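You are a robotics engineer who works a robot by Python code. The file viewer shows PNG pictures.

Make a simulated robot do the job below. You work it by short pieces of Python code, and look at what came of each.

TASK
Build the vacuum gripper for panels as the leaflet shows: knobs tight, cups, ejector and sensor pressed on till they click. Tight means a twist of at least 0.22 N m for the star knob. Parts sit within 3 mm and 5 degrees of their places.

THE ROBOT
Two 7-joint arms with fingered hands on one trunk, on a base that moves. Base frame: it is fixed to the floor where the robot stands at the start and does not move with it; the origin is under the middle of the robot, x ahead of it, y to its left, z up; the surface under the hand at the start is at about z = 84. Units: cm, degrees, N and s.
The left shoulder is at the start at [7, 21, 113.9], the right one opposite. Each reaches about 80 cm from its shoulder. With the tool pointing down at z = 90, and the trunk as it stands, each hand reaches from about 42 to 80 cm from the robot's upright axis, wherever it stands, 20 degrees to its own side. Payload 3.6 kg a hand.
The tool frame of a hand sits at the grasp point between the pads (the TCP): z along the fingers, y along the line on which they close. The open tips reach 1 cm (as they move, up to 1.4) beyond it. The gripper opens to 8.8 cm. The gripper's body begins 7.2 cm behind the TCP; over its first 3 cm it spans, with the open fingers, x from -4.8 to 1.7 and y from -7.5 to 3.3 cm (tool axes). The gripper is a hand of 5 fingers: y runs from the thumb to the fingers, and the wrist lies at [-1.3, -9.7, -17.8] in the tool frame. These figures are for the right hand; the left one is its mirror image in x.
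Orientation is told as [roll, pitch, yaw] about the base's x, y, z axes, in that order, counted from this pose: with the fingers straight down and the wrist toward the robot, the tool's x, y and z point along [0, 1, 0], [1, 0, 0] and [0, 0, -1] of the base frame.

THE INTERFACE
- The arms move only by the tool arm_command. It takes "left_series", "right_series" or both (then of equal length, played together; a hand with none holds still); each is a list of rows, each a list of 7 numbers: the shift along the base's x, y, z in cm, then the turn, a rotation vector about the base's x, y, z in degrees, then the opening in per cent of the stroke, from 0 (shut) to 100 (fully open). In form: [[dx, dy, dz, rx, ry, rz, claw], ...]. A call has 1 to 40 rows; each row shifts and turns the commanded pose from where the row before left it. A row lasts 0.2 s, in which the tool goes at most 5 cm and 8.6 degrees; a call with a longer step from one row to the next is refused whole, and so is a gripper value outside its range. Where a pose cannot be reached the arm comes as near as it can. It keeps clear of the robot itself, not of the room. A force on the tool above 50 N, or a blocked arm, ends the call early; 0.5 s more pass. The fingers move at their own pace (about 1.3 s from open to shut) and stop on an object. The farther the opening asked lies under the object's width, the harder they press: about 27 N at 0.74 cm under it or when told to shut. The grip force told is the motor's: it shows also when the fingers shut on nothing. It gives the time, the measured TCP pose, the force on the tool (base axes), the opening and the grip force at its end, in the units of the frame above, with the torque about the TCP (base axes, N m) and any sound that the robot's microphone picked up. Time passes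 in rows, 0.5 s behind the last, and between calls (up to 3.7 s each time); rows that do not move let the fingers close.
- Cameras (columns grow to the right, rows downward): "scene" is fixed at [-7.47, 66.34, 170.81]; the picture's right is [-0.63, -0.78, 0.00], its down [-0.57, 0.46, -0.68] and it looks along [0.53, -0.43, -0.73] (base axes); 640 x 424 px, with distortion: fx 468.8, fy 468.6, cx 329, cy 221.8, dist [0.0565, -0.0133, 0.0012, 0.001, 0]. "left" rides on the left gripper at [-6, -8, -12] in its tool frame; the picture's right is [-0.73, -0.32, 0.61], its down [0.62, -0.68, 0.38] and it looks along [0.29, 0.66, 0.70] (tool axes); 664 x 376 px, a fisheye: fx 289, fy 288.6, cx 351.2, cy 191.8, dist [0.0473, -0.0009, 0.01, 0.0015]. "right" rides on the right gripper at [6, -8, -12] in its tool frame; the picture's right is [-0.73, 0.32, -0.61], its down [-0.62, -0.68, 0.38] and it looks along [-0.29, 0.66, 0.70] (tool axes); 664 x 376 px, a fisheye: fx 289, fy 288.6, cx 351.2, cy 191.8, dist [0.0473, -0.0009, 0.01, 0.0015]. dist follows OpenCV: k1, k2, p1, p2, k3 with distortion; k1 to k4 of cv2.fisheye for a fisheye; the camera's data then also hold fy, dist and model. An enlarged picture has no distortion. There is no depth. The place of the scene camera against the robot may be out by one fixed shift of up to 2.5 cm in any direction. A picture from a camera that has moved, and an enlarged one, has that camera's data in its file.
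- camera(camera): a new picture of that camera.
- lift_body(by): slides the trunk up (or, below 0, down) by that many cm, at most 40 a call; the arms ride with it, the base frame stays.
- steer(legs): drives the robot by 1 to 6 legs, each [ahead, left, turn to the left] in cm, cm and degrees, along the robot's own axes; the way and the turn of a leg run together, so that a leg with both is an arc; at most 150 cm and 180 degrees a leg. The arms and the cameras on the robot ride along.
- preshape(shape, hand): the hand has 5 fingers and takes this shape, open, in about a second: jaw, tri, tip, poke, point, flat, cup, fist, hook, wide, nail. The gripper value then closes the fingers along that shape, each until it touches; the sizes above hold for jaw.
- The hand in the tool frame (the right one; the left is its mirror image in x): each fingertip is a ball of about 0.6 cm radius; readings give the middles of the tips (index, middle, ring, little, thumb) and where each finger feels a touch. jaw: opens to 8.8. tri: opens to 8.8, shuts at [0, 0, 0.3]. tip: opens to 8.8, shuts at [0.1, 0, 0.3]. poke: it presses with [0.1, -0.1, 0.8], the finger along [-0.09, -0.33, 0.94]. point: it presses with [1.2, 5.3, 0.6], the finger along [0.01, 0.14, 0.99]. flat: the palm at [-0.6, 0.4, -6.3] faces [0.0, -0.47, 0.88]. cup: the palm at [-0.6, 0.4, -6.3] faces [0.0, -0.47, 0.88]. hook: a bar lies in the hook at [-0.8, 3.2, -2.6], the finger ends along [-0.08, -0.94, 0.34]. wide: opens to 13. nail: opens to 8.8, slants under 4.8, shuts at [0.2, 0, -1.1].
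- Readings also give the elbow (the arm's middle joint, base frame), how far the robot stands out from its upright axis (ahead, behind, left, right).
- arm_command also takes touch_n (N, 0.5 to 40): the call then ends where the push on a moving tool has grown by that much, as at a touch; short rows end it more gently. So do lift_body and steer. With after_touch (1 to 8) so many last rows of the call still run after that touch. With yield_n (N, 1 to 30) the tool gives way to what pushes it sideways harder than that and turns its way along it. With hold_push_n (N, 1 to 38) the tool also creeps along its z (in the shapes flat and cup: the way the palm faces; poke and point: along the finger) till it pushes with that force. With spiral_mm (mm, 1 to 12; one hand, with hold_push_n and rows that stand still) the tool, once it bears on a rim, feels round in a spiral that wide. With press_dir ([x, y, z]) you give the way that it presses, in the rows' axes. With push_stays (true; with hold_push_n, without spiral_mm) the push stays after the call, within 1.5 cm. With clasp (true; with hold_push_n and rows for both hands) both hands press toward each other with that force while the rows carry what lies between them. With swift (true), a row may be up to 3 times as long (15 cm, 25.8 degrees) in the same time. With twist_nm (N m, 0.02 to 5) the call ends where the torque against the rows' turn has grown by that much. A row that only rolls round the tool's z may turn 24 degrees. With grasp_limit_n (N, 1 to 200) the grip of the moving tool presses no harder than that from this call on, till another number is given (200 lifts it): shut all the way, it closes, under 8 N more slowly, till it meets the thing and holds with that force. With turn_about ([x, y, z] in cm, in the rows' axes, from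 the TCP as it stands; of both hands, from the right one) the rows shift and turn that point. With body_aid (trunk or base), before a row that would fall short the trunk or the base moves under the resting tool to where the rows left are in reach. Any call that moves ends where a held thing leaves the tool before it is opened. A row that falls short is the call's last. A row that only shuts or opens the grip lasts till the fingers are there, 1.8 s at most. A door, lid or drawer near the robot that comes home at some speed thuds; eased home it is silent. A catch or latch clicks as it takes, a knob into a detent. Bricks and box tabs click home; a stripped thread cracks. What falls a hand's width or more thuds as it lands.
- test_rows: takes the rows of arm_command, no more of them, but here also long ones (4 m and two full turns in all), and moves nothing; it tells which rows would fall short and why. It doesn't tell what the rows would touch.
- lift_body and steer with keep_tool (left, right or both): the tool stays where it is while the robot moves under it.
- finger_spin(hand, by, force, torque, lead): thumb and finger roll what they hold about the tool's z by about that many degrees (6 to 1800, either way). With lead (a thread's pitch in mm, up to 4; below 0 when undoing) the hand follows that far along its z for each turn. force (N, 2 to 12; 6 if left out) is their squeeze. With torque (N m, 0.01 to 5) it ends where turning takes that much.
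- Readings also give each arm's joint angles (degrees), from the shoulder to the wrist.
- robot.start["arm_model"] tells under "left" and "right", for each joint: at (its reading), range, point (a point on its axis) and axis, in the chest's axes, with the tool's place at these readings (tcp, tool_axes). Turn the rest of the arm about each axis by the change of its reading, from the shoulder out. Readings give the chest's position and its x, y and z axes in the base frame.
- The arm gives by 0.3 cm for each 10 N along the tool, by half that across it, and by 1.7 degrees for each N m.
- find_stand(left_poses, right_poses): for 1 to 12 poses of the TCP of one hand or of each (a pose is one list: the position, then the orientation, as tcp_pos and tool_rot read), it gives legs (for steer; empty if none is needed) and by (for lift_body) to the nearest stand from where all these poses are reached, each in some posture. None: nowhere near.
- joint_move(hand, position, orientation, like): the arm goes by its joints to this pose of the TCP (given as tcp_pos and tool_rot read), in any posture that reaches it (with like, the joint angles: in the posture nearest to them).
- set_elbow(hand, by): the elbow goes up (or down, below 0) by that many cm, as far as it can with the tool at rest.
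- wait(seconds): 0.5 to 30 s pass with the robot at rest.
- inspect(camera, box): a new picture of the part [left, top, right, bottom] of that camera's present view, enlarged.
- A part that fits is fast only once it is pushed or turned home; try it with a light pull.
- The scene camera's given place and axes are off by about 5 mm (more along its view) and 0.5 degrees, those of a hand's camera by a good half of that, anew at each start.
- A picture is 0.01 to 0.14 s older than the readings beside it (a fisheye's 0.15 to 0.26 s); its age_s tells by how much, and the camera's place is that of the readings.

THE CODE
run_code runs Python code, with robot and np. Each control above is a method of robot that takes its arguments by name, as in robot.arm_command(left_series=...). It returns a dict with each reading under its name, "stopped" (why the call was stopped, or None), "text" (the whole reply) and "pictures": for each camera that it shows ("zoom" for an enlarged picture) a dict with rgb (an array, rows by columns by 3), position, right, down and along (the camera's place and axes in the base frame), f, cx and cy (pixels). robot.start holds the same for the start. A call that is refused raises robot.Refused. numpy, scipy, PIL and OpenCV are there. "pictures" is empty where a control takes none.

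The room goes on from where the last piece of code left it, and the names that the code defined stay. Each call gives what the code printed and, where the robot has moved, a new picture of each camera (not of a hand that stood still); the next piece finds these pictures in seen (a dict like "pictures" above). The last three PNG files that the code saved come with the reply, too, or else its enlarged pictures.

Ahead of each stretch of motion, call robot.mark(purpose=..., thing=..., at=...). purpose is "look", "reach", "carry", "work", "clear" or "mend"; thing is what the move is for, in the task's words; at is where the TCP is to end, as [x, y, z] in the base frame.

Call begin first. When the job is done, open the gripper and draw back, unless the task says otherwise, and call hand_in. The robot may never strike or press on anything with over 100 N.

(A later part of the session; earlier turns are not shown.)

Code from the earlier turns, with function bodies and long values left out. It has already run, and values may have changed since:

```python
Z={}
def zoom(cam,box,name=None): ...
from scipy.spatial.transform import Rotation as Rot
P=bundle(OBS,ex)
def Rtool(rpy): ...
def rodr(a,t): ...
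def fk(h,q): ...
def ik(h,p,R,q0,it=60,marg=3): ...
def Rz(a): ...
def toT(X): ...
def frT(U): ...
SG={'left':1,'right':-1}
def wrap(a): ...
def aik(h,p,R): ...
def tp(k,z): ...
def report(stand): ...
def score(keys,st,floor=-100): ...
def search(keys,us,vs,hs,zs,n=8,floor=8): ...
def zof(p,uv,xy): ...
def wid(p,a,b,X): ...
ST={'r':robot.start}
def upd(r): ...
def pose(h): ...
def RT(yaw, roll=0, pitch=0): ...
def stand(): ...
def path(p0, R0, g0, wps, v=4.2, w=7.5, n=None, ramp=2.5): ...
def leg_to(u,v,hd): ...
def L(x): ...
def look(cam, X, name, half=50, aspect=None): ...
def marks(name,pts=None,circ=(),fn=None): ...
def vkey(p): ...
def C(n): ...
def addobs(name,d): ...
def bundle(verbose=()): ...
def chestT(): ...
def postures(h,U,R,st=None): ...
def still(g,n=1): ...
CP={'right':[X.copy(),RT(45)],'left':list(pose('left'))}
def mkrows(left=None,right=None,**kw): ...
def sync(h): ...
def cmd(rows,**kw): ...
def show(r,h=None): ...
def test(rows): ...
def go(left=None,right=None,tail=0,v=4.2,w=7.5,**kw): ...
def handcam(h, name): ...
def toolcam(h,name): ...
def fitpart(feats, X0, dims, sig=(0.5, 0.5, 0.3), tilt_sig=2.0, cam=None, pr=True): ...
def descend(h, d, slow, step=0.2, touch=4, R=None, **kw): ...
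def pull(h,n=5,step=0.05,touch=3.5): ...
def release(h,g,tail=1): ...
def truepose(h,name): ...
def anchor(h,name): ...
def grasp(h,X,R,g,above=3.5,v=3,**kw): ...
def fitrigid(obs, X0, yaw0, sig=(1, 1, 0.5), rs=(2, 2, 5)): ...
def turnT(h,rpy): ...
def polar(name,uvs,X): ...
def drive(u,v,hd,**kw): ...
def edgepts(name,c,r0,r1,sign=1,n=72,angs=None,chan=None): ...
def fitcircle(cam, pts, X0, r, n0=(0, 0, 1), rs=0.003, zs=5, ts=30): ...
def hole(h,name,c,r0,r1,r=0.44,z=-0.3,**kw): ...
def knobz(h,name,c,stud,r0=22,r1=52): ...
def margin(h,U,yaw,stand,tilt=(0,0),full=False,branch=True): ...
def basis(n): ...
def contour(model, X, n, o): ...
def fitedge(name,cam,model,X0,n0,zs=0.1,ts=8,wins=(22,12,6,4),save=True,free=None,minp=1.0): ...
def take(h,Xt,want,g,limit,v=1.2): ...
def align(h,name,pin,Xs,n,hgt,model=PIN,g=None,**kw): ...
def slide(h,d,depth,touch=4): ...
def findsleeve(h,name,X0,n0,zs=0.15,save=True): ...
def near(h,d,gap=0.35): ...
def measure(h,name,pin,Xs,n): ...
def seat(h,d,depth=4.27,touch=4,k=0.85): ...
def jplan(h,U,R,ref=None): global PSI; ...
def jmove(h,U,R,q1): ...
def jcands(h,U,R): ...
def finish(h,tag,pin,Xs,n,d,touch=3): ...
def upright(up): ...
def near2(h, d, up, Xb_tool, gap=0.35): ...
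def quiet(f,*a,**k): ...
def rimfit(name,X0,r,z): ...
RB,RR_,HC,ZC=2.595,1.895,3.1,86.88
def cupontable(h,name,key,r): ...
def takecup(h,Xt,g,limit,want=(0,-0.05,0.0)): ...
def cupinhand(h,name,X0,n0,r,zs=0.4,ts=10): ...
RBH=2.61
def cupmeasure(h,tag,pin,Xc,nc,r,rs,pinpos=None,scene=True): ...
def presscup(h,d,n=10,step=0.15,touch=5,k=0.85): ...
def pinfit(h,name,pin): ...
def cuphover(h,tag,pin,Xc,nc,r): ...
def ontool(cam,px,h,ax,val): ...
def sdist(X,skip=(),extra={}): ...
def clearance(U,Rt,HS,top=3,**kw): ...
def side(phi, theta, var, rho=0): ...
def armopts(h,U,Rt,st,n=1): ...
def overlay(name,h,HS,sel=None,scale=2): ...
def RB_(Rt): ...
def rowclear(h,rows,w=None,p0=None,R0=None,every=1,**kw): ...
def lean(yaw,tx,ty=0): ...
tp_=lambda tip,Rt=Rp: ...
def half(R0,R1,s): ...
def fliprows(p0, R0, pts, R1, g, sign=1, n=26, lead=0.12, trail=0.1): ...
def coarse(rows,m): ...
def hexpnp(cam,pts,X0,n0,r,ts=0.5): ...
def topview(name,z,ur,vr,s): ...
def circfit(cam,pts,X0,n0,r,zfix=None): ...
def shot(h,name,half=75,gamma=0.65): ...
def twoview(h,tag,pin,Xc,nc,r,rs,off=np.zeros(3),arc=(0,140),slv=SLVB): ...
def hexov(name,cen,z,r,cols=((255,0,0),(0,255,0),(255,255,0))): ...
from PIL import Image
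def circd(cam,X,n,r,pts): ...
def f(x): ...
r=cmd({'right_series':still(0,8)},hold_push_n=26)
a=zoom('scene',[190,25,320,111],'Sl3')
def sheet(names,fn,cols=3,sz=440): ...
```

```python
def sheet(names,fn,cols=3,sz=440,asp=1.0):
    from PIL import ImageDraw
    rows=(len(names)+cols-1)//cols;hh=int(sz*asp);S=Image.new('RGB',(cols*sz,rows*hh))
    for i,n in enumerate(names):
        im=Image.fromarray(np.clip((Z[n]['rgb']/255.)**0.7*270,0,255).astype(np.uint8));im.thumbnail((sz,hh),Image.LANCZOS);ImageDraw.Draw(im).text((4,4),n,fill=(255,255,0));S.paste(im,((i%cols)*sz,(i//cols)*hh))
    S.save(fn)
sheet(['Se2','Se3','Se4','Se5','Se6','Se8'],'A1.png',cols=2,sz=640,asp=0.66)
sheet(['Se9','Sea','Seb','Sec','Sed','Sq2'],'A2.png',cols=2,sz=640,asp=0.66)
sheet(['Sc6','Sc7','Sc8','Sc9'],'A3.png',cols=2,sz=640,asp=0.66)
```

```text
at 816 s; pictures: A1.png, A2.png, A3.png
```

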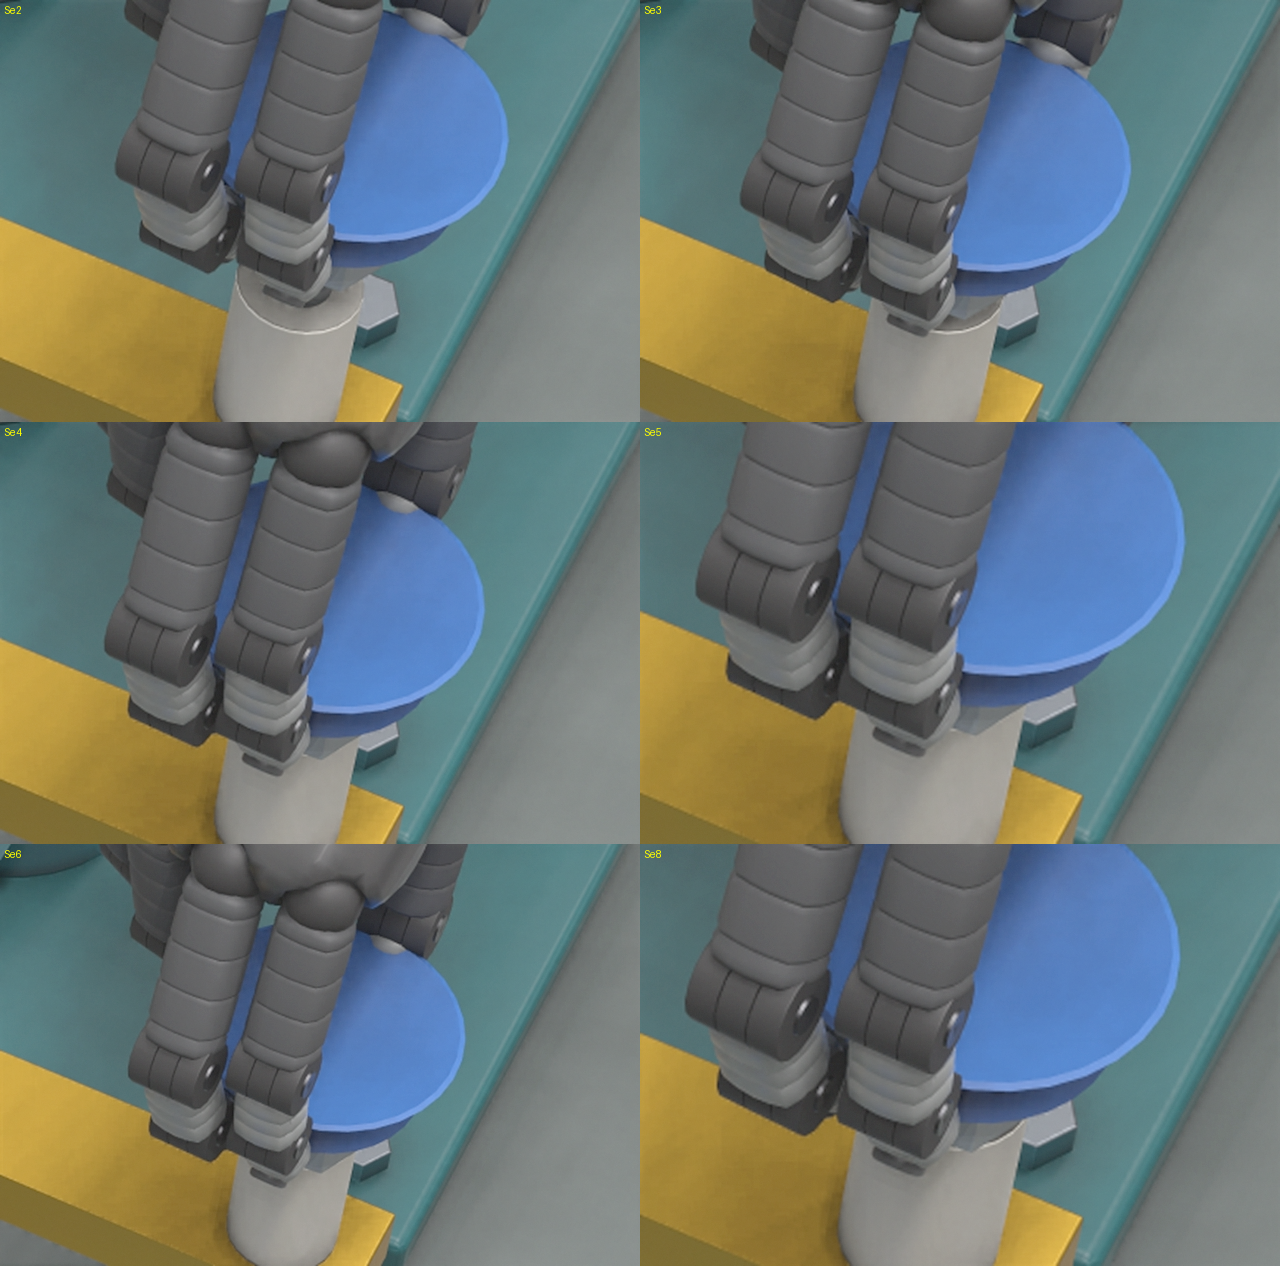

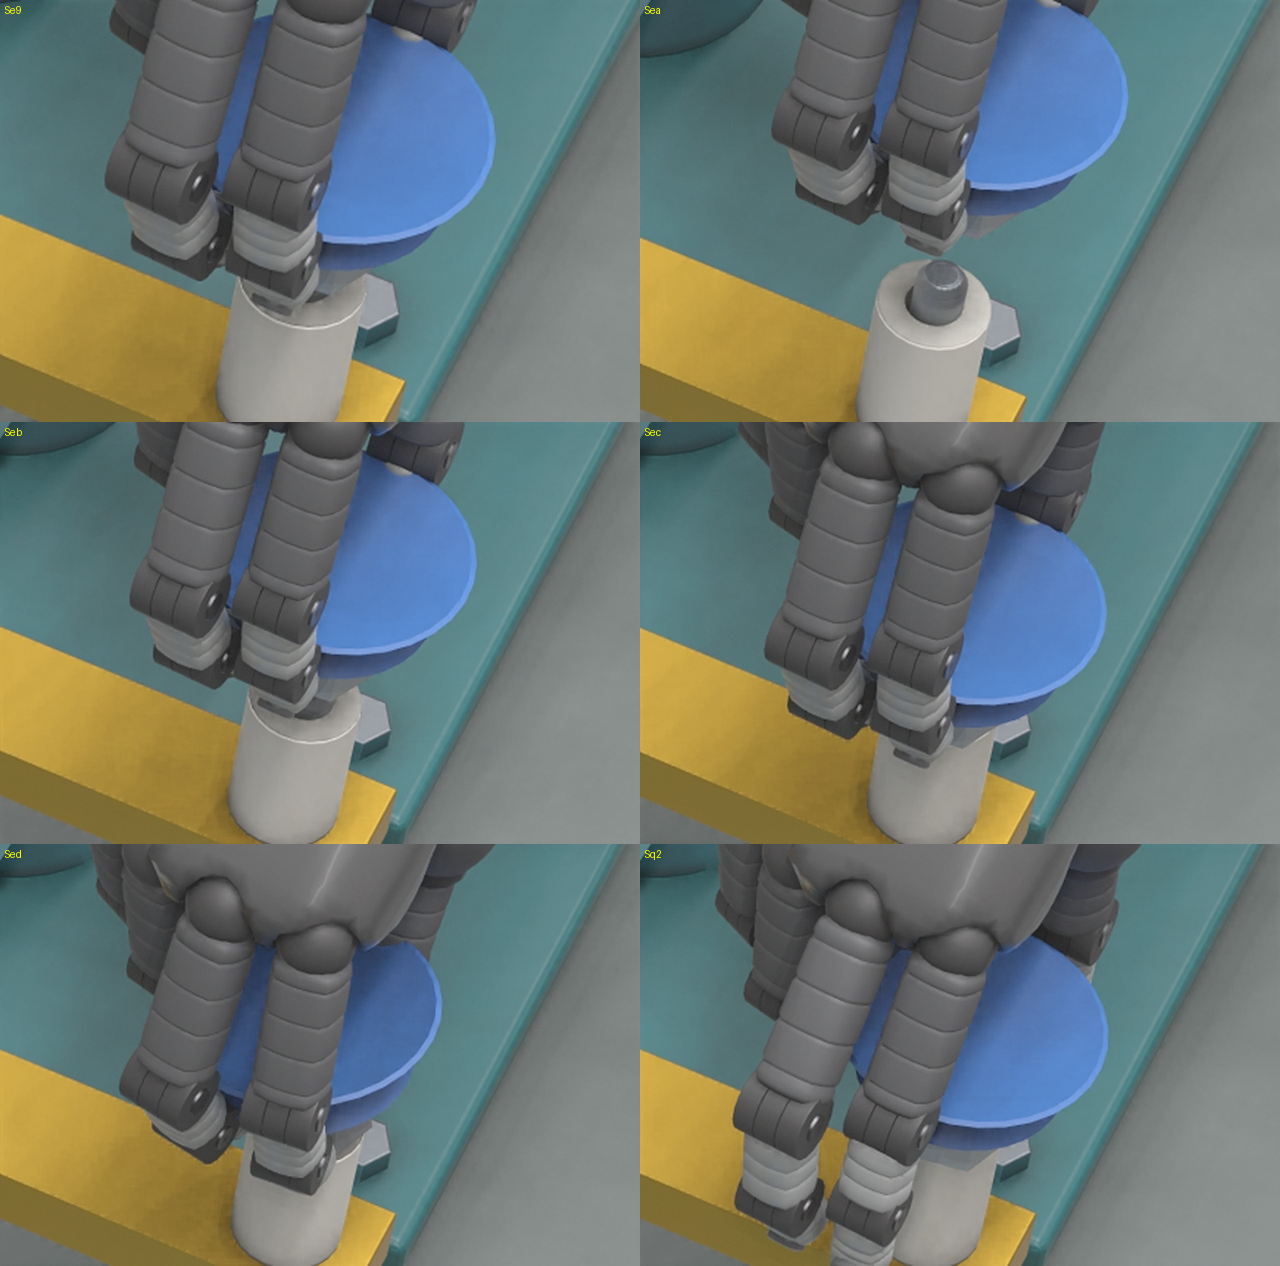

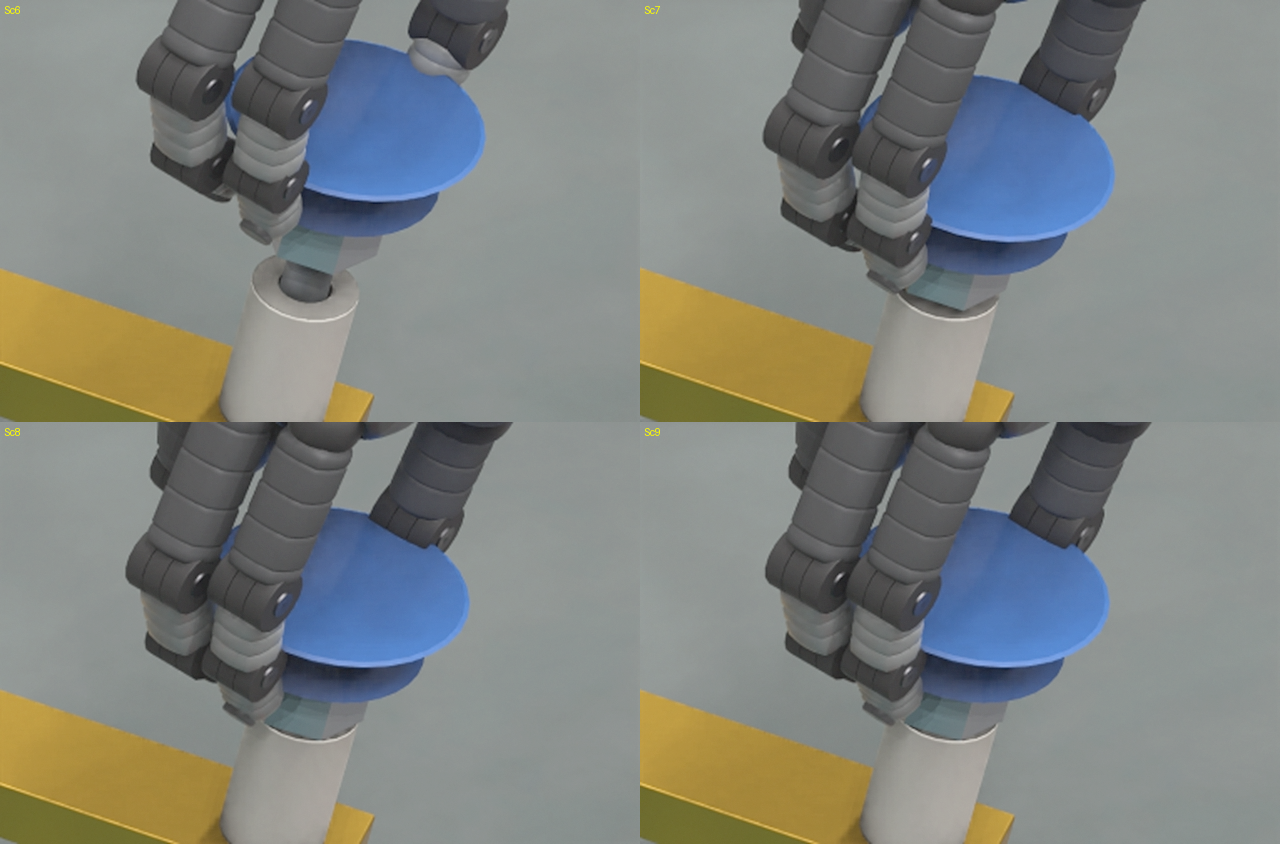

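```python
import linecache
ks=sorted([k for k in linecache.cache if k.startswith('code')],key=lambda s:int(s[4:]))
src={k:''.join(linecache.cache[k][2]) for k in ks}
res=[]
for u in (-14,-11,-8,-5,-2):
  for v in (-12,-7,-2,3):
    for hd in (-10,0,10):
      st=(u,v,hd,114)
      mR=max((margin('right',[58.64,-31.24,101],y,st),y) for y in range(0,111,20))
      mB=max((margin('left',[51.98,38.06,86.9],y,st),y) for y in range(-100,1,20))
      mN=max((margin('left',[32.31,2.87,100.5],y,st),y) for y in range(-120,1,20))
      res.append((min(mR[0],mB[0],mN[0]),st,mR,mB,mN))
res.sort(key=lambda x:-x[0])
for x in res[:14]: print(np.round(x[0],1),x[1],[(round(a,1),b) for a,b in x[2:]])
```

```text
30.7 (-11, -2, 10, 114) [(np.float64(30.7), 20), (np.float64(38.3), 0), (np.float64(35.5), -80)]
30.3 (-11, 3, 0, 114) [(np.float64(30.3), 0), (np.float64(42.8), -20), (np.float64(31.2), -100)]
30.3 (-8, 3, 0, 114) [(np.float64(30.3), 0), (np.float64(41.7), -20), (np.float64(32.3), -100)]
29.8 (-14, 3, 10, 114) [(np.float64(29.8), 0), (np.float64(32.2), 0), (np.float64(40.3), -60)]
29.3 (-8, -2, 0, 114) [(np.float64(31.9), 20), (np.float64(41.0), -20), (np.float64(29.3), -100)]
29.0 (-11, -2, 0, 114) [(np.float64(30.5), 20), (np.float64(40.6), 0), (np.float64(29.0), -100)]
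29.0 (-8, -12, 10, 114) [(np.float64(31.0), 20), (np.float64(29.3), 0), (np.float64(29.0), -80)]
28.9 (-5, -7, 10, 114) [(np.float64(29.8), 40), (np.float64(42.3), 0), (np.float64(28.9), -100)]
28.9 (-8, -7, 10, 114) [(np.float64(28.9), 20), (np.float64(41.2), 0), (np.float64(28.9), -80)]
28.5 (-8, 3, 10, 114) [(np.float64(28.5), 20), (np.float64(41.0), -20), (np.float64(33.5), -80)]
28.5 (-14, -7, 0, 114) [(np.float64(28.5), 0), (np.float64(29.6), 0), (np.float64(32.6), -80)]
28.3 (-5, 3, 10, 114) [(np.float64(28.3), 0), (np.float64(40.3), -20), (np.float64(32.7), -100)]
28.2 (-11, -7, 10, 114) [(np.float64(29.3), 20), (np.float64(28.2), 0), (np.float64(35.4), -80)]
28.1 (-11, 3, 10, 114) [(np.float64(28.1), 20), (np.float64(39.9), 0), (np.float64(39.5), -80)]
at 816 s; pictures: none, as the robot has not moved
```

```python
def margin2(h,U,yaw,stand,sgn=1):
    Rb=Rz(stand[2]);p=Rb.T@(np.array(U,float)-[stand[0],stand[1],stand[3]]);R=Rb.T@Rtool([0,0,yaw])
    a=aik(h,p,R)
    if a is None: return -99,None
    Q,mg,el,W=a
    ok=(el[:,2]+stand[3]>103)&((el[:,1]*SG[h]>20)|(el[:,0]>22))&(el[:,2]<14)&(Q[:,5]*sgn>0)
    mg=np.where(ok,mg,-99);i=mg.argmax();return round(mg[i],1),Q[i].round()
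for st in [stand(),(-6,-5,5,114)]:
  print(st)
  for y in (0,20,40,60,80,100):
    print(y,'RF cur',margin2('right',[58.64,-31.24,101],y,st),'norm',margin2('right',[58.64,-31.24,101],y,st,-1),'LN norm',margin2('right',[32.31,2.87,100.5],y,st,-1))
for y in (20,40,60):
    rows=mkrows(right=[(frT([32.3,2.9,107]),None,0),(frT([45,-14,108]),RT((80+y)/2),0),(frT([58.64,-31.24,104]),RT(y),0),(frT([58.64,-31.24,100]),RT(y),0)]);print(y);test(rows)
```

```text
(np.float64(-14.2), np.float64(-7.1), 0.3, 114.03)
0 RF cur (np.float64(18.0), array([ 103.,   28., -111.,   51.,  -87.,   52., -154.])) norm (np.float64(28.5), array([ 103.,   28., -111.,   51.,   93.,  -52.,   26.])) LN norm (np.float64(5.1), array([ 116.,    2., -107.,  101.,   75.,  -76.,  103.]))
20 RF cur (np.float64(14.6), array([108.,  -8., 129.,  42.,  81.,  56., 124.])) norm (np.float64(20.4), array([ 105.,   26., -121.,   42.,  124.,  -48.,  -11.])) LN norm (np.float64(20.9), array([ 119.,    7., -110.,  105.,   75.,  -60.,   87.]))
40 RF cur (-99, None) norm (-99, None) LN norm (np.float64(30.6), array([ 115.,   13., -108.,  105.,   77.,  -50.,   63.]))
60 RF cur (-99, None) norm (-99, None) LN norm (np.float64(36.4), array([ 115.,   15., -111.,  102.,   93.,  -39.,   30.]))
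80 RF cur (-99, None) norm (-99, None) LN norm (np.float64(38.6), array([ 109.,   16., -105.,   95.,  112.,  -42.,   -7.]))
100 RF cur (-99, None) norm (-99, None) LN norm (np.float64(30.4), array([ 107.,   13., -105.,   85.,  131.,  -51.,  -41.]))
(-6, -5, 5, 114)
0 RF cur (np.float64(24.8), array([ 113.,   54., -114.,   88., -102.,   56., -136.])) norm (np.float64(24.8), array([ 113.,   54., -114.,   88.,   78.,  -56.,   44.])) LN norm (np.float64(-5.9), array([ 117.,    9., -102.,  122.,   75.,  -87.,  119.]))
20 RF cur (np.float64(6.9), array([119., -16., 126.,  83.,  96.,  60.,  96.])) norm (np.float64(28.7), array([ 115.,   55., -118.,   83.,   97.,  -48.,   12.])) LN norm (np.float64(2.9), array([ 113.,   17., -100.,  127.,   68.,  -78.,  100.]))
40 RF cur (np.float64(16.3), array([ 120.,   50., -131.,   74.,  -51.,   46.,  152.])) norm (np.float64(27.5), array([ 107.,   55., -109.,   74.,  113.,  -53.,  -22.])) LN norm (np.float64(16.2), array([ 116.,   22., -104.,  128.,   68.,  -61.,   80.]))
60 RF cur (np.float64(20.3), array([ 111.,   48., -120.,   61.,  -41.,   61.,  125.])) norm (np.float64(20.3), array([ 111.,   48., -120.,   61.,  139.,  -61.,  -55.])) LN norm (np.float64(18.5), array([ 117.,   26., -108.,  126.,   77.,  -46.,   54.]))
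80 RF cur (np.float64(4.8), array([ 111.,   36., -136.,   43.,  -17.,   76.,   95.])) norm (np.float64(3.8), array([ 108.,   38., -127.,   43.,  155.,  -77.,  -83.])) LN norm (np.float64(23.8), array([ 117.,   28., -110.,  120.,   97.,  -37.,   17.]))
100 RF cur (-99, None) norm (-99, None) LN norm (np.float64(31.2), array([ 115.,   26., -110.,  113.,  123.,  -39.,  -24.]))
20
test: 16 ['every row is in reach']
40
test: 16 ['right hand would fall short: row 14 (row 14: the arm is stretched; short by 1.2 cm and 1.0 degrees; no clear posture reaches the last pose from here; it does with the base 10.0 cm ahead and 0.0 to the left; it does with the tool turned by [4.0, -14.0, 0.0] degrees about the base axes; with body_aid the robot looks for a place from which the rows are in reach)']
60
test: 16 ['right hand would fall short: row 13, 14 (row 13: joint 6 at its end (1 is at the shoulder); short by 3.7 cm and 2.0 degrees; no clear posture reaches the last pose from here; it does with the base 10.0 cm ahead and 0.0 to the left; it does with the tool turned by [-4.0, -30.0, 0.0] degrees about the base axes; with body_aid the robot looks for a place from which the rows are in reach)']
at 816 s; pictures: scene
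```

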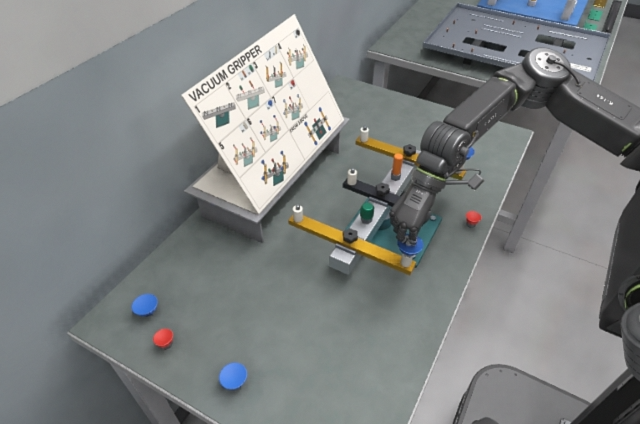

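```python
p,R=CP['right'];tg=frT([32.33,2.80,103.0])
robot.mark(purpose='mend',thing='blue cup',at=L(frT([32.33,2.8,100.55])))
rows={'right_series':[[0,0,0.6,0,0,0,0],[0,0,0.5,0,0,0,0]]}
p2=p+[0,0,1.1]
rows['right_series']+=path(p2,R,0,[(tg,RT(82),76)],v=1.0)+still(76,1)
r=cmd(rows,grasp_limit_n=7)
def cupat(h,name,X0,r,half=85,zs=0.05):
    look(h,X0,name,half);handcam(h,name);cam=C(name)
    X,n=fitedge(name,cam,[('c',0,r,(0,360)),('c',0,r,(3.5,363.5))],X0,(0,0,1),zs=zs,ts=1,wins=(24,12,6,4))
    pt,Rt=truepose(h,name);Xt=Rt.T@(X-pt);print('rim',toT(X),'lean',np.degrees(toT(n))[:2],'in tool',Xt);return Xt
XtD=cupat('right','Rq6',frT([32.33,2.9,100.62]),RBH)
print(r['right_fingertips'])
```

```text
resync [ 0.223 -0.215 -1.21 ] [-0.751  0.124 -0.102]
right T [ 32.553   2.585 101.79 ] rpy [ 0.3  0.7 81.9] F [1.5, -0.2, -0.5] Fm None M [0.01, -0.02, 0.03] w 6.77 g 0.0 q [104.7, 16.9, -98.0, 93.6, -70.6, 49.6, 171.2] touch None
  t 817.4 stopped: None ["right joints allow a turn about the tool's z of: [0.0, -50.0]"]
Rq6 top [ 28.855  14.684 100.463] tilt [ 0.217 -0.148] inliers 101 / 102 
rim [ 32.25    2.861 100.463] lean [ 0.146 -0.219] in tool [0.314 0.162 1.176]
[[0.66, 4.08, 0.27], [-0.72, 3.91, 0.3], [-2.11, -0.58, -4.59], [-3.02, -0.72, -5.21], [-0.03, -4.15, 0.25]]
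at 817 s; pictures: scene, right, Rq6.png
```

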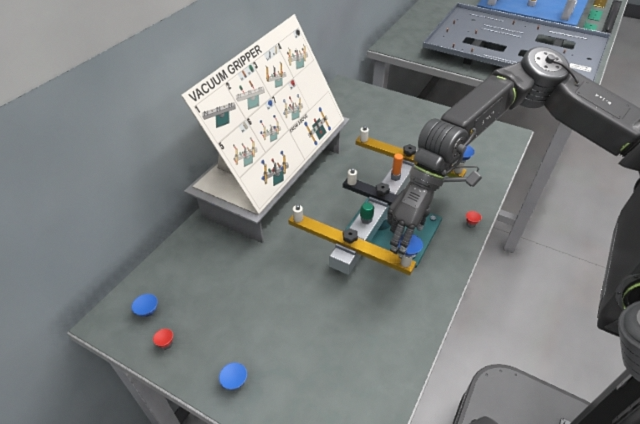

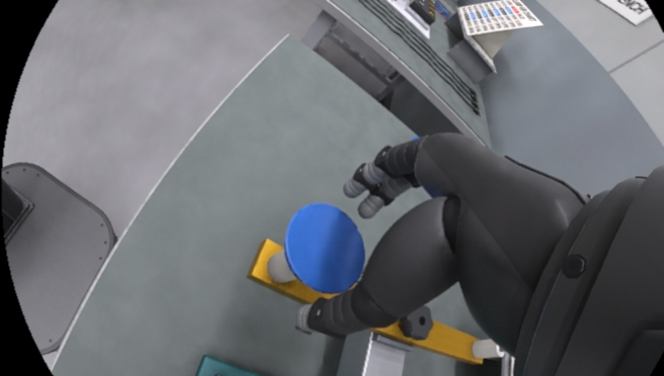

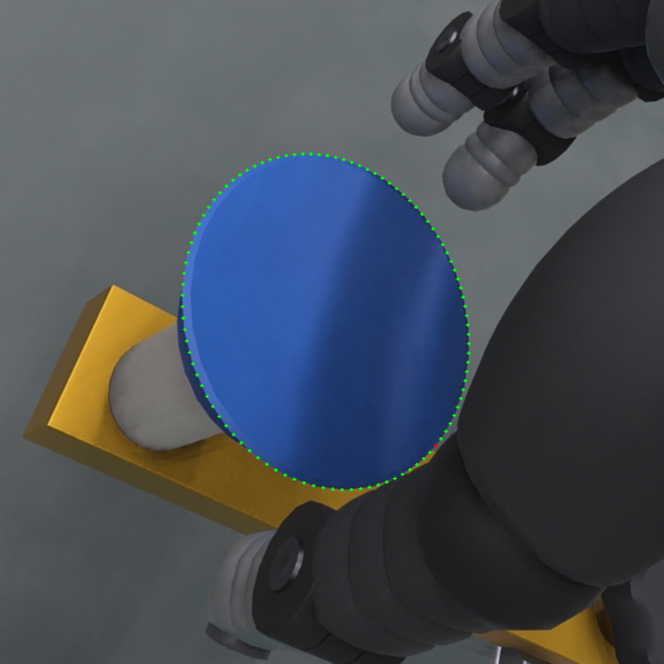

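```python
XtD=cupat('right','Rq6',frT([32.3,2.88,100.55]),RBH)
print(src['code202'][:1500] if 'code202' in src else '')
for k in ks:
    if 'grasp_limit_n=7' in src[k] or ',7,want' in src[k] or ',76,7' in src[k]: print('###',k);print(src[k][:700])
```

```text
Rq6 top [ 28.86   14.684 100.463] tilt [ 0.171 -0.233] inliers 102 / 102 
rim [ 32.255   2.86  100.463] lean [ 0.072 -0.28 ] in tool [0.309 0.162 1.179]
### code116

d=CP['left'][1]@np.array([0.5,-0.04,0.0]);d[2]=0.05;print(toT(d))
robot.mark(purpose='mend',thing='sleeve',at=L(CP['left'][0]+d))
r=cmd({'left_series':still(36,1)+[L(np.r_[d/2,0,0,0,36])]*2+still(36,2)+still(0,1)},grasp_limit_n=7);print(r['left_fingertips'])
look('left',pose('left')[0]-[0,0,0.5],'L64',55);handcam('left','L64')
            Xc=np.arra
### code198
d=CP['right'][1]@np.array([-0.15,0.3,0.22])
r=cmd({'right_series':[L([*d,0,0,0,70])]+still(70,1)+still(0,1)+still(0,3)},grasp_limit_n=7);print(r['right_fingertips'])
at 817 s; pictures: Rq6.png
```

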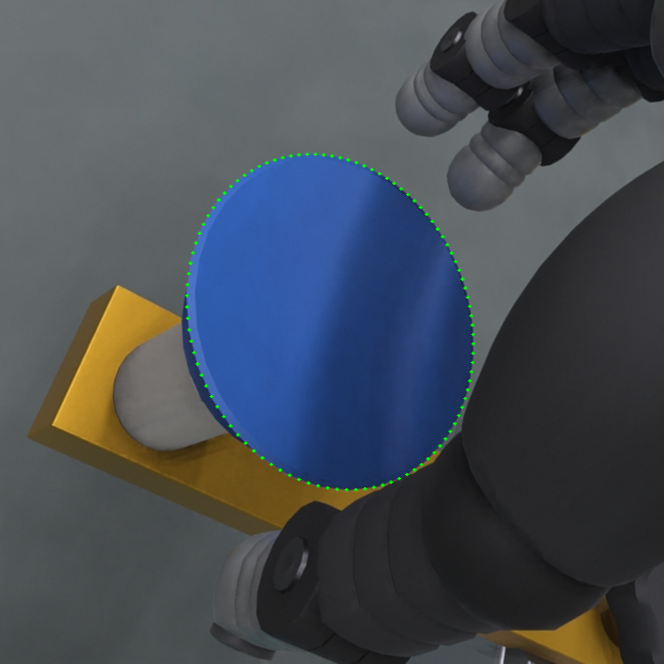

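```python
r=takecup('right',XtD,72,7,want=(0,-0.05,-0.12))
r=cmd({'right_series':still(0,4)});print(r['right_fingertips'])
shot('right','Rq7',85)
XD,nD=cupinhand('right','Rq7',np.array([0,-0.05,-0.3]),np.array([0,0,-1.]),RBH)
```

```text
move [-0.285  0.239 -1.299]
test: 6 ['every row is in reach']
dev [ 0.044 -0.034 -0.161] [0. 0. 0.]
right T [ 32.312   2.789 100.33 ] rpy [ 0.3  0.7 81.9] F [0.0, 1.5, -0.1] Fm [-0.37, 0.56, -0.06] M [0.0, 0.01, 0.01] w 3.8 g 4.9 q [103.7, 16.7, -99.2, 94.5, -72.3, 47.7, 172.1] touch [[0.66, 1.82, 0.23], [-0.63, 1.75, 0.16], None, None, [0.0, -2.83, -0.44]]
  t 820.8 stopped: None ["right joints allow a turn about the tool's z of: [0.0, -60.0]"]
[[0.67, 2.1, 0.47], [-0.67, 2.21, 0.42], [-2.1, -0.57, -5.06], [-3.03, -0.71, -5.55], [-0.02, -3.12, 0.28]]
dev [ 0.029 -0.035 -0.12 ] [0. 0. 0.]
right T [ 32.308   2.78  100.33 ] rpy [ 0.3  0.7 81.9] F [-0.4, 1.3, -0.2] Fm [-0.5, 1.73, -0.13] M [0.01, 0.0, -0.01] w 3.79 g 4.9 q [103.7, 16.7, -99.2, 94.5, -72.3, 47.7, 172.1] touch [[0.61, 1.81, 0.21], [-0.6, 1.75, 0.23], None, None, [-0.02, -2.84, -0.38]]
  t 821.8 stopped: None ["right joints allow a turn about the tool's z of: [0.0, -60.0]"]
[[0.67, 2.1, 0.47], [-0.67, 2.21, 0.42], [-2.17, -0.41, -5.4], [-3.08, -0.41, -5.82], [-0.02, -3.12, 0.28]]
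Rq7 top [-0.08  -0.24  -0.322] tilt [-1.391 -5.017] inliers 60 / 102 
cup foot in tool [-0.005  0.031  2.766]
at 822 s; pictures: scene, right, Rq7.png
```

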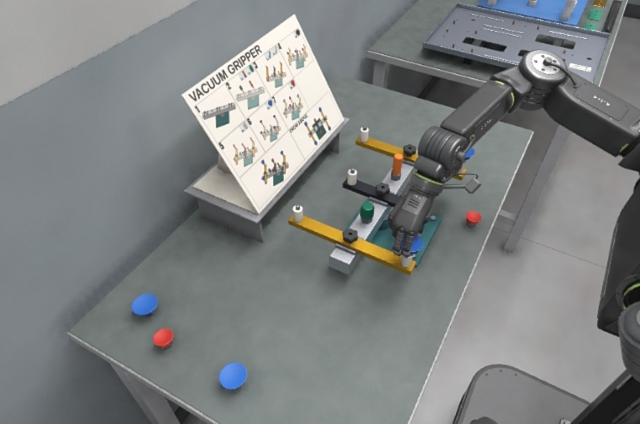

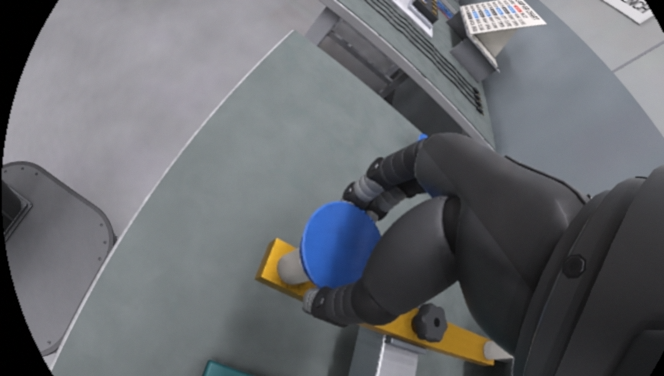

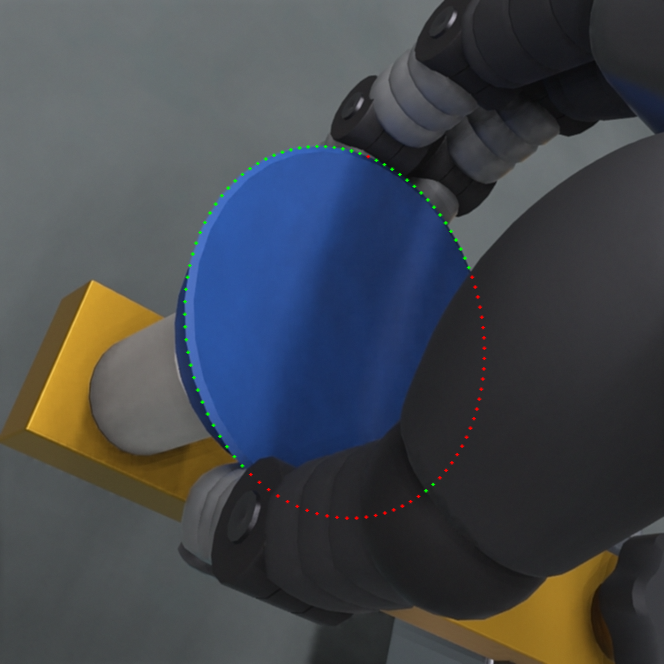

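```python
robot.mark(purpose='mend',thing='blue cup',at=L(CP['right'][0]+[0,0,1.6]))
r=cmd({'right_series':[[0,0,0.15,0,0,0,0]]*2+[[0,0,0.26,0,0,0,0]]*5+still(0,3)},touch_n=6);print(r['right_fingertips'])
shot('right','Rq8',85)
XD,nD=cupinhand('right','Rq8',XD,nD,RBH)
look('scene',frT([32.31,2.87,100.0]),'Sq8',half=30);Image.fromarray(Z['Sq8']['rgb']).save('Sq8.png')
```

```text
dev [ 0.057 -0.019 -0.01 ] [0. 0. 0.]
right T [ 32.344   2.787 102.01 ] rpy [ 0.3  0.7 81.9] F [-0.7, -0.9, -0.3] Fm [-0.1, 0.36, -0.36] M [-0.02, 0.0, 0.0] w 3.77 g 5.2 q [105.2, 16.8, -97.9, 94.2, -70.8, 49.5, 172.0] touch [[0.73, 1.66, 0.23], [-0.58, 1.82, 0.21], None, None, [-0.07, -2.96, -0.5]]
  t 824.0 stopped: None ["right joints allow a turn about the tool's z of: [0.0, -50.0]"]
[[0.79, 2.03, 0.44], [-0.65, 2.24, 0.23], [-2.23, -0.44, -5.42], [-3.17, -0.51, -5.86], [-0.01, -3.21, 0.26]]
Rq8 top [-0.085 -0.285 -0.285] tilt [-0.635 -4.888] inliers 58 / 102 
cup foot in tool [-0.051 -0.021  2.803]
at 824 s; pictures: scene, right, Rq8.png, Sq8.png
```

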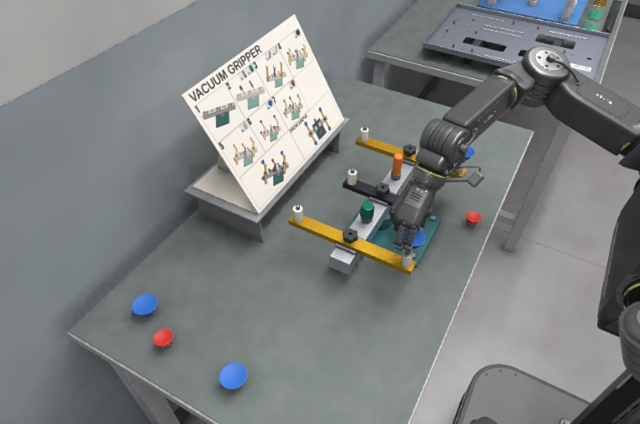

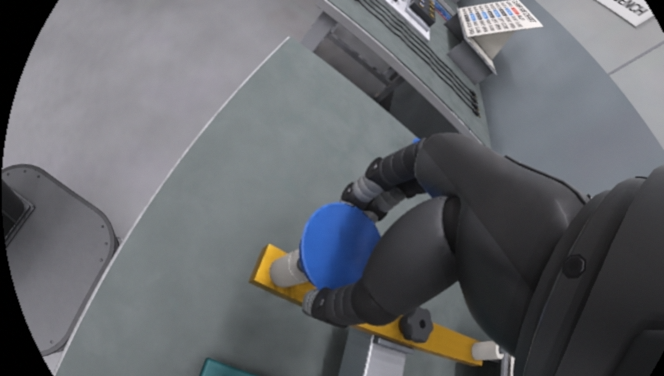

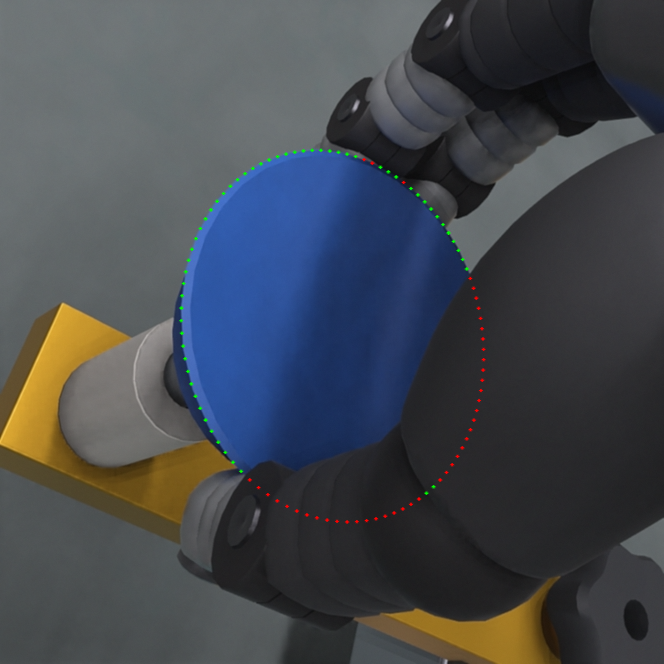

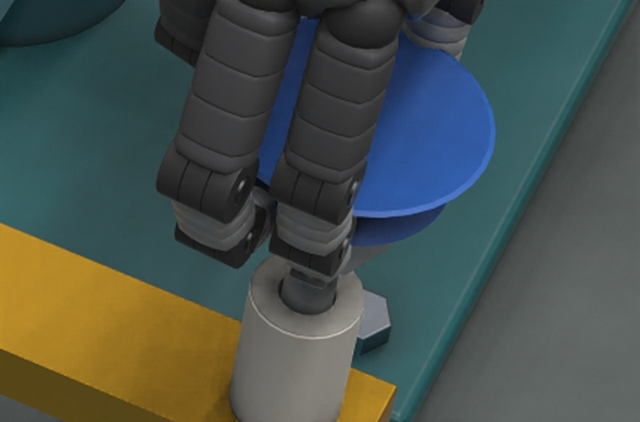

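```python
p,R=CP['right']
for y in (0,10,20,28):
    Rh=upright(RT(y)@nD)@RT(y);XR=P['RF']+[0,0,2.5+HC]-Rh@XD
    Rm=Rot.from_rotvec(0.45*Rot.from_matrix(Rh@R.T).as_rotvec()).as_matrix()@R
    wp=[(p+frT([0.8,-1,2.6]),None,0),(frT([45,-14,106.5]),Rm,0),(XR+frT([-1.5,2,1.2]),Rh,0),(XR,Rh,0)]
    rows=mkrows(right=wp,v=3.0,w=6);n0=len(rows['right_series']);rows['right_series']+=[[0,0,-1,0,0,0,0]]*4
    t=robot.test_rows(**rows);print(y,n0,t['text'][:600])
print({k:v for k,v in t.items() if k not in('text','pictures')})
```

```text
0 20 right hand would fall short: row 12, 13, 14, 15, 16, 17 (row 12: joint 3, 7 at its end (1 is at the shoulder); short by 0.8 cm and 4.0 degrees; another posture of the arm reaches the last pose; with body_aid the robot looks for a place from which the rows are in reach)
right fingertips at the last pose, as now bent (base frame): [[67.8, -5.5, 99.2], [68.5, -6.8, 99.3], [67.1, -8.9, 105.2], [67.4, -9.7, 105.7], [63.3, -8.1, 99.7]]
10 19 right hand would fall short: row 13, 14, 15 (row 13: joint 3, 7 at its end (1 is at the shoulder); short by 0.7 cm and 3.0 degrees; another posture of the arm reaches the last pose; with body_aid the robot looks for a place from which the rows are in reach)
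right fingertips at the last pose, as now bent (base frame): [[67.5, -5.2, 99.2], [68.4, -6.3, 99.3], [67.4, -8.7, 105.2], [67.8, -9.5, 105.7], [63.5, -8.6, 99.7]]
20 18 every row is in reach
right fingertips at the last pose, as now bent (base frame): [[67.1, -5.0, 99.2], [68.3, -6.0, 99.3], [67.6, -8.5, 105.2], [68.2, -9.2, 105.7], [63.8, -9.1, 99.7]]
28 18 every row is in reach
right fingertips at the last pose, as now bent (base frame): [[66.8, -4.8, 99.2], [68.1, -5.6, 99.3], [67.8, -8.2, 105.2], [68.4, -8.8, 105.7], [64.1, -9.3, 99.7]]
{'stopped': None, 'every row is in reach': '', 'right fingertips at the last pose, as now bent (base frame)': [[66.8, -4.8, 99.2], [68.1, -5.6, 99.3], [67.8, -8.2, 105.2], [68.4, -8.8, 105.7], [64.1, -9.3, 99.7]]}
at 824 s; pictures: scene
```

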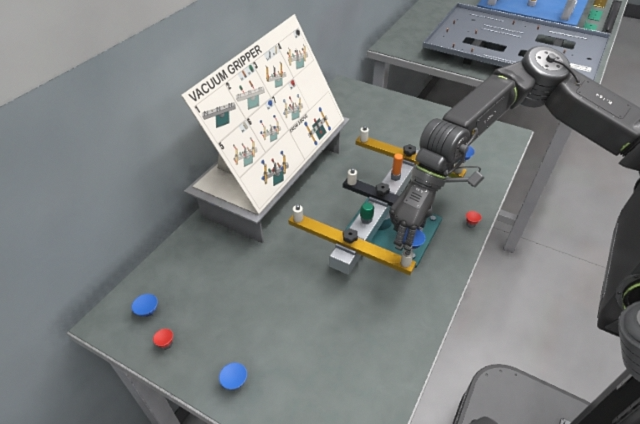

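```python
y=24
Rh=upright(RT(y)@nD)@RT(y);XR=P['RF']+[0,0,2.5+HC]-Rh@XD
Rm=Rot.from_rotvec(0.45*Rot.from_matrix(Rh@R.T).as_rotvec()).as_matrix()@R
wp=[(p+frT([0.8,-1,2.6]),None,0),(frT([45,-14,106.5]),Rm,0),(XR+frT([-1.5,2,1.2]),Rh,0),(XR,Rh,0)]
rows=mkrows(right=wp,v=2.6,w=5)
ex={'right_series':rows['right_series']+[L([*frT([0.8,0,-1]),0,0,0,0])]+[[0,0,-1,0,0,0,0]]*3}
assert test(ex)
print(rowclear('right',rows,w=4.2,every=5))
rows['right_series']+=still(0,1)
robot.mark(purpose='carry',thing='blue cup',at=L(XR))
r=cmd(rows);print(toT(r['right_elbow']),r['right_fingertips'])
XD,nD,dR,upR,XpRF,offR=cuphover('right','h1','RF',XD,nD,RBH)
```

```text
test: 25 ['right hand would fall short: row 22 (row 22: the arm is stretched; short by 0.4 cm and 0.0 degrees; another posture of the arm reaches the last pose; with body_aid the robot looks for a place from which the rows are in reach)']
Traceback (most recent call last):
  File "code239", line 7, in <module>
    assert test(ex)
           ~~~~^^^^
AssertionError
at 824 s; pictures: scene
```

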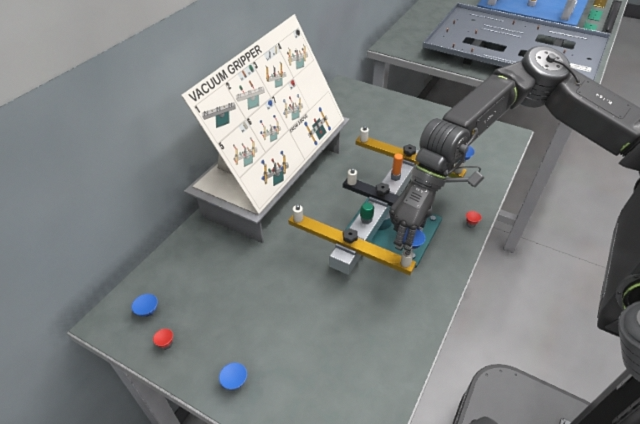

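```python
for st in [(-7,-7,0,114),(-7,-7,5,114),(-7,-7,10,114),(-5,-7,5,114),(-5,-7,10,114),(-7,-4,5,114),(-6,-10,8,114)]:
    print(st,'R',[(y,margin2('right',[58.64,-31.24,101],y,st)[0]) for y in (40,50,60,70)],'B',[(y,round(margin('left',[51.98,38.06,86.9],y,st))) for y in (0,-20,-40,-60)],'LN',[(y,round(margin('left',[32.31,2.87,100.5],y,st))) for y in (-40,-60,-80,-100)])
print(ST['r']['stands out'],toT(ST['r']['left_elbow']))
```

```text
(-7, -7, 0, 114) R [(40, np.float64(19.4)), (50, np.float64(26.8)), (60, np.float64(19.9)), (70, np.float64(11.4))] B [(0, 42), (-20, 41), (-40, 29), (-60, 6)] LN [(-40, 5), (-60, 11), (-80, 18), (-100, 26)]
(-7, -7, 5, 114) R [(40, np.float64(17.2)), (50, np.float64(26.9)), (60, np.float64(20.7)), (70, np.float64(13.8))] B [(0, 40), (-20, 39), (-40, 24), (-60, -99)] LN [(-40, 9), (-60, 15), (-80, 22), (-100, 27)]
(-7, -7, 10, 114) R [(40, np.float64(16.2)), (50, np.float64(25.7)), (60, np.float64(21.0)), (70, np.float64(15.2))] B [(0, 42), (-20, 34), (-40, 14), (-60, -99)] LN [(-40, 13), (-60, 19), (-80, 27), (-100, 28)]
(-5, -7, 5, 114) R [(40, np.float64(13.5)), (50, np.float64(27.1)), (60, np.float64(22.8)), (70, np.float64(17.6))] B [(0, 40), (-20, 40), (-40, 28), (-60, 10)] LN [(-40, 5), (-60, 10), (-80, 18), (-100, 25)]
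(-5, -7, 10, 114) R [(40, np.float64(18.8)), (50, np.float64(23.6)), (60, np.float64(21.8)), (70, np.float64(18.0))] B [(0, 42), (-20, 41), (-40, 26), (-60, -99)] LN [(-40, 9), (-60, 15), (-80, 22), (-100, 29)]
(-7, -4, 5, 114) R [(40, np.float64(20.3)), (50, np.float64(25.4)), (60, np.float64(18.1)), (70, np.float64(10.5))] B [(0, 42), (-20, 40), (-40, 31), (-60, 10)] LN [(-40, 10), (-60, 16), (-80, 23), (-100, 30)]
(-6, -10, 8, 114) R [(40, np.float64(12.4)), (50, np.float64(22.6)), (60, np.float64(24.8)), (70, np.float64(18.8))] B [(0, 40), (-20, 33), (-40, 12), (-60, -99)] LN [(-40, 9), (-60, 15), (-80, 22), (-100, 25)]
[51.8, 26.7, 51.7, 33.0] [-26.343  35.411 123.78 ]
at 824 s; pictures: none, as the robot has not moved
```

```python
def before(st1,U,Rb):
    # base-frame pose to take now so that after driving to st1 the tool is at U (table) with Rb (base)
    s0=stand();dh=st1[2]-s0[2];d=Rz(-dh)@(np.array(U,float)-[st1[0],st1[1],0]);return frT(d+[s0[0],s0[1],0]),Rz(-dh)@Rb
y=52;st1=(-7,-5,6)
Rh=upright(RT(y)@nD)@RT(y);XR=P['RF']+[0,0,2.5+HC]-Rh@XD
Xb,Rb=before(st1,toT(XR)+[0,0,1.6],Rh);print(toT(Xb))
p,R=CP['right']
wp=[(p+frT([0.8,-1,2.6]),None,0),(frT([43,-18,106.3]),Rot.from_rotvec(0.45*Rot.from_matrix(Rb@R.T).as_rotvec()).as_matrix()@R,0),(Xb,Rb,0)]
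rows=mkrows(right=wp,v=3.0,w=5);assert test(rows);print(rowclear('right',rows,w=4.2,every=5))
robot.mark(purpose='carry',thing='blue cup',at=L(XR))
r=cmd(rows);print(toT(r['right_elbow']),r['right_fingertips'])
assert all(r['right_touch'][i] for i in (0,1,4))
r=drive(*st1);print(r['right_fingertips'])
XD,nD,dR,upR,XpRF,offR=cuphover('right','h1','RF',XD,nD,RBH)
```

```text
[ 48.629 -39.484 105.283]
test: 19 ['every row is in reach']
0 [ 32.4   2.7 102.6] [(3.52, 'LN', 'index'), (7.61, 'barL', 'index')]
5 [ 38.4  -7.5 106. ] [(7.29, 'MN', 'thumb'), (9.21, 'green', 'index')]
10 [ 44.  -20.6 106.3] [(6.12, 'orange', 'thumb'), (10.31, 'MN', 'index')]
15 [ 47.7 -34.4 105.7] [(10.11, 'RF', 'index'), (10.41, 'orange', 'index')]
18 [ 48.6 -39.5 105.3] [(10.65, 'RF', 'index'), (11.18, 'barR', 'index')]
3.52
dev [ 0.009 -0.148  0.037] [ 0.083 -0.315  0.249]
right T [ 48.638 -39.631 105.32 ] rpy [-0.9  4.7 46.5] F [-0.3, 0.6, -0.2] Fm None M [-0.02, -0.02, -0.01] w 3.91 g 4.9 q [104.1, 48.5, -95.7, 60.7, -66.3, 71.6, 143.7] touch [[0.65, 1.66, 0.2], [-0.63, 1.83, 0.2], None, None, [-0.03, -2.93, -0.44]]
  t 829.1 stopped: None ["right joints allow a turn about the tool's z of: [20.0, -20.0]"]
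[ 14.917 -49.41  119.17 ] [[0.79, 2.03, 0.44], [-0.65, 2.24, 0.23], [-2.23, -0.44, -5.42], [-3.17, -0.51, -5.86], [0.13, -3.22, 0.3]]
left T [10.86  36.159 95.16 ] rpy [  0.2  -0.  -29.3] F [0.5, 0.2, -0.4] Fm None M [0.03, -0.01, 0.02] w 3.52 g 0.0 q [63.8, 140.1, -84.3, 139.9, 126.5, -40.3, -55.2] touch None
right T [ 58.738 -30.78  105.46 ] rpy [-0.9  4.5 52.6] F [-0.1, 0.5, 0.2] Fm None M [0.0, -0.02, 0.04] w 3.94 g 4.9 q [104.1, 48.6, -95.8, 60.9, -66.3, 71.6, 143.8] touch [[0.6, 1.69, 0.16], [-0.64, 1.82, 0.19], None, None, [-0.05, -2.93, -0.35]]
  t 830.8 stopped: None []
stand (np.float64(-6.8), np.float64(-4.9), 5.8, 113.98)
[[0.79, 2.03, 0.44], [-0.65, 2.24, 0.23], [-2.23, -0.44, -5.42], [-3.17, -0.51, -5.86], [0.13, -3.22, 0.3]]
Rh1p top [65.861 -7.143 98.387] tilt [-0.068 -0.101] inliers 79 / 81 
Rh1p top [65.887 -7.204 98.389] tilt [ 0.006 -0.008] inliers 96 / 103 
sleeve [ 58.444 -31.193  98.387] pin [ 58.445 -31.259  98.389] known [ 58.639 -31.239  98.392]
Rh1c top [-0.023 -0.387 -0.426] tilt [-0.786 -4.54 ] inliers 59 / 102 
cup foot in tool [ 0.019 -0.141  2.664]
foot [ 58.563 -31.065 102.727] lean [-0.126  0.149] move [-0.118 -0.195 -4.338]
at 831 s; pictures: scene, right, left, Rh1p.png, Rh1c.png
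```

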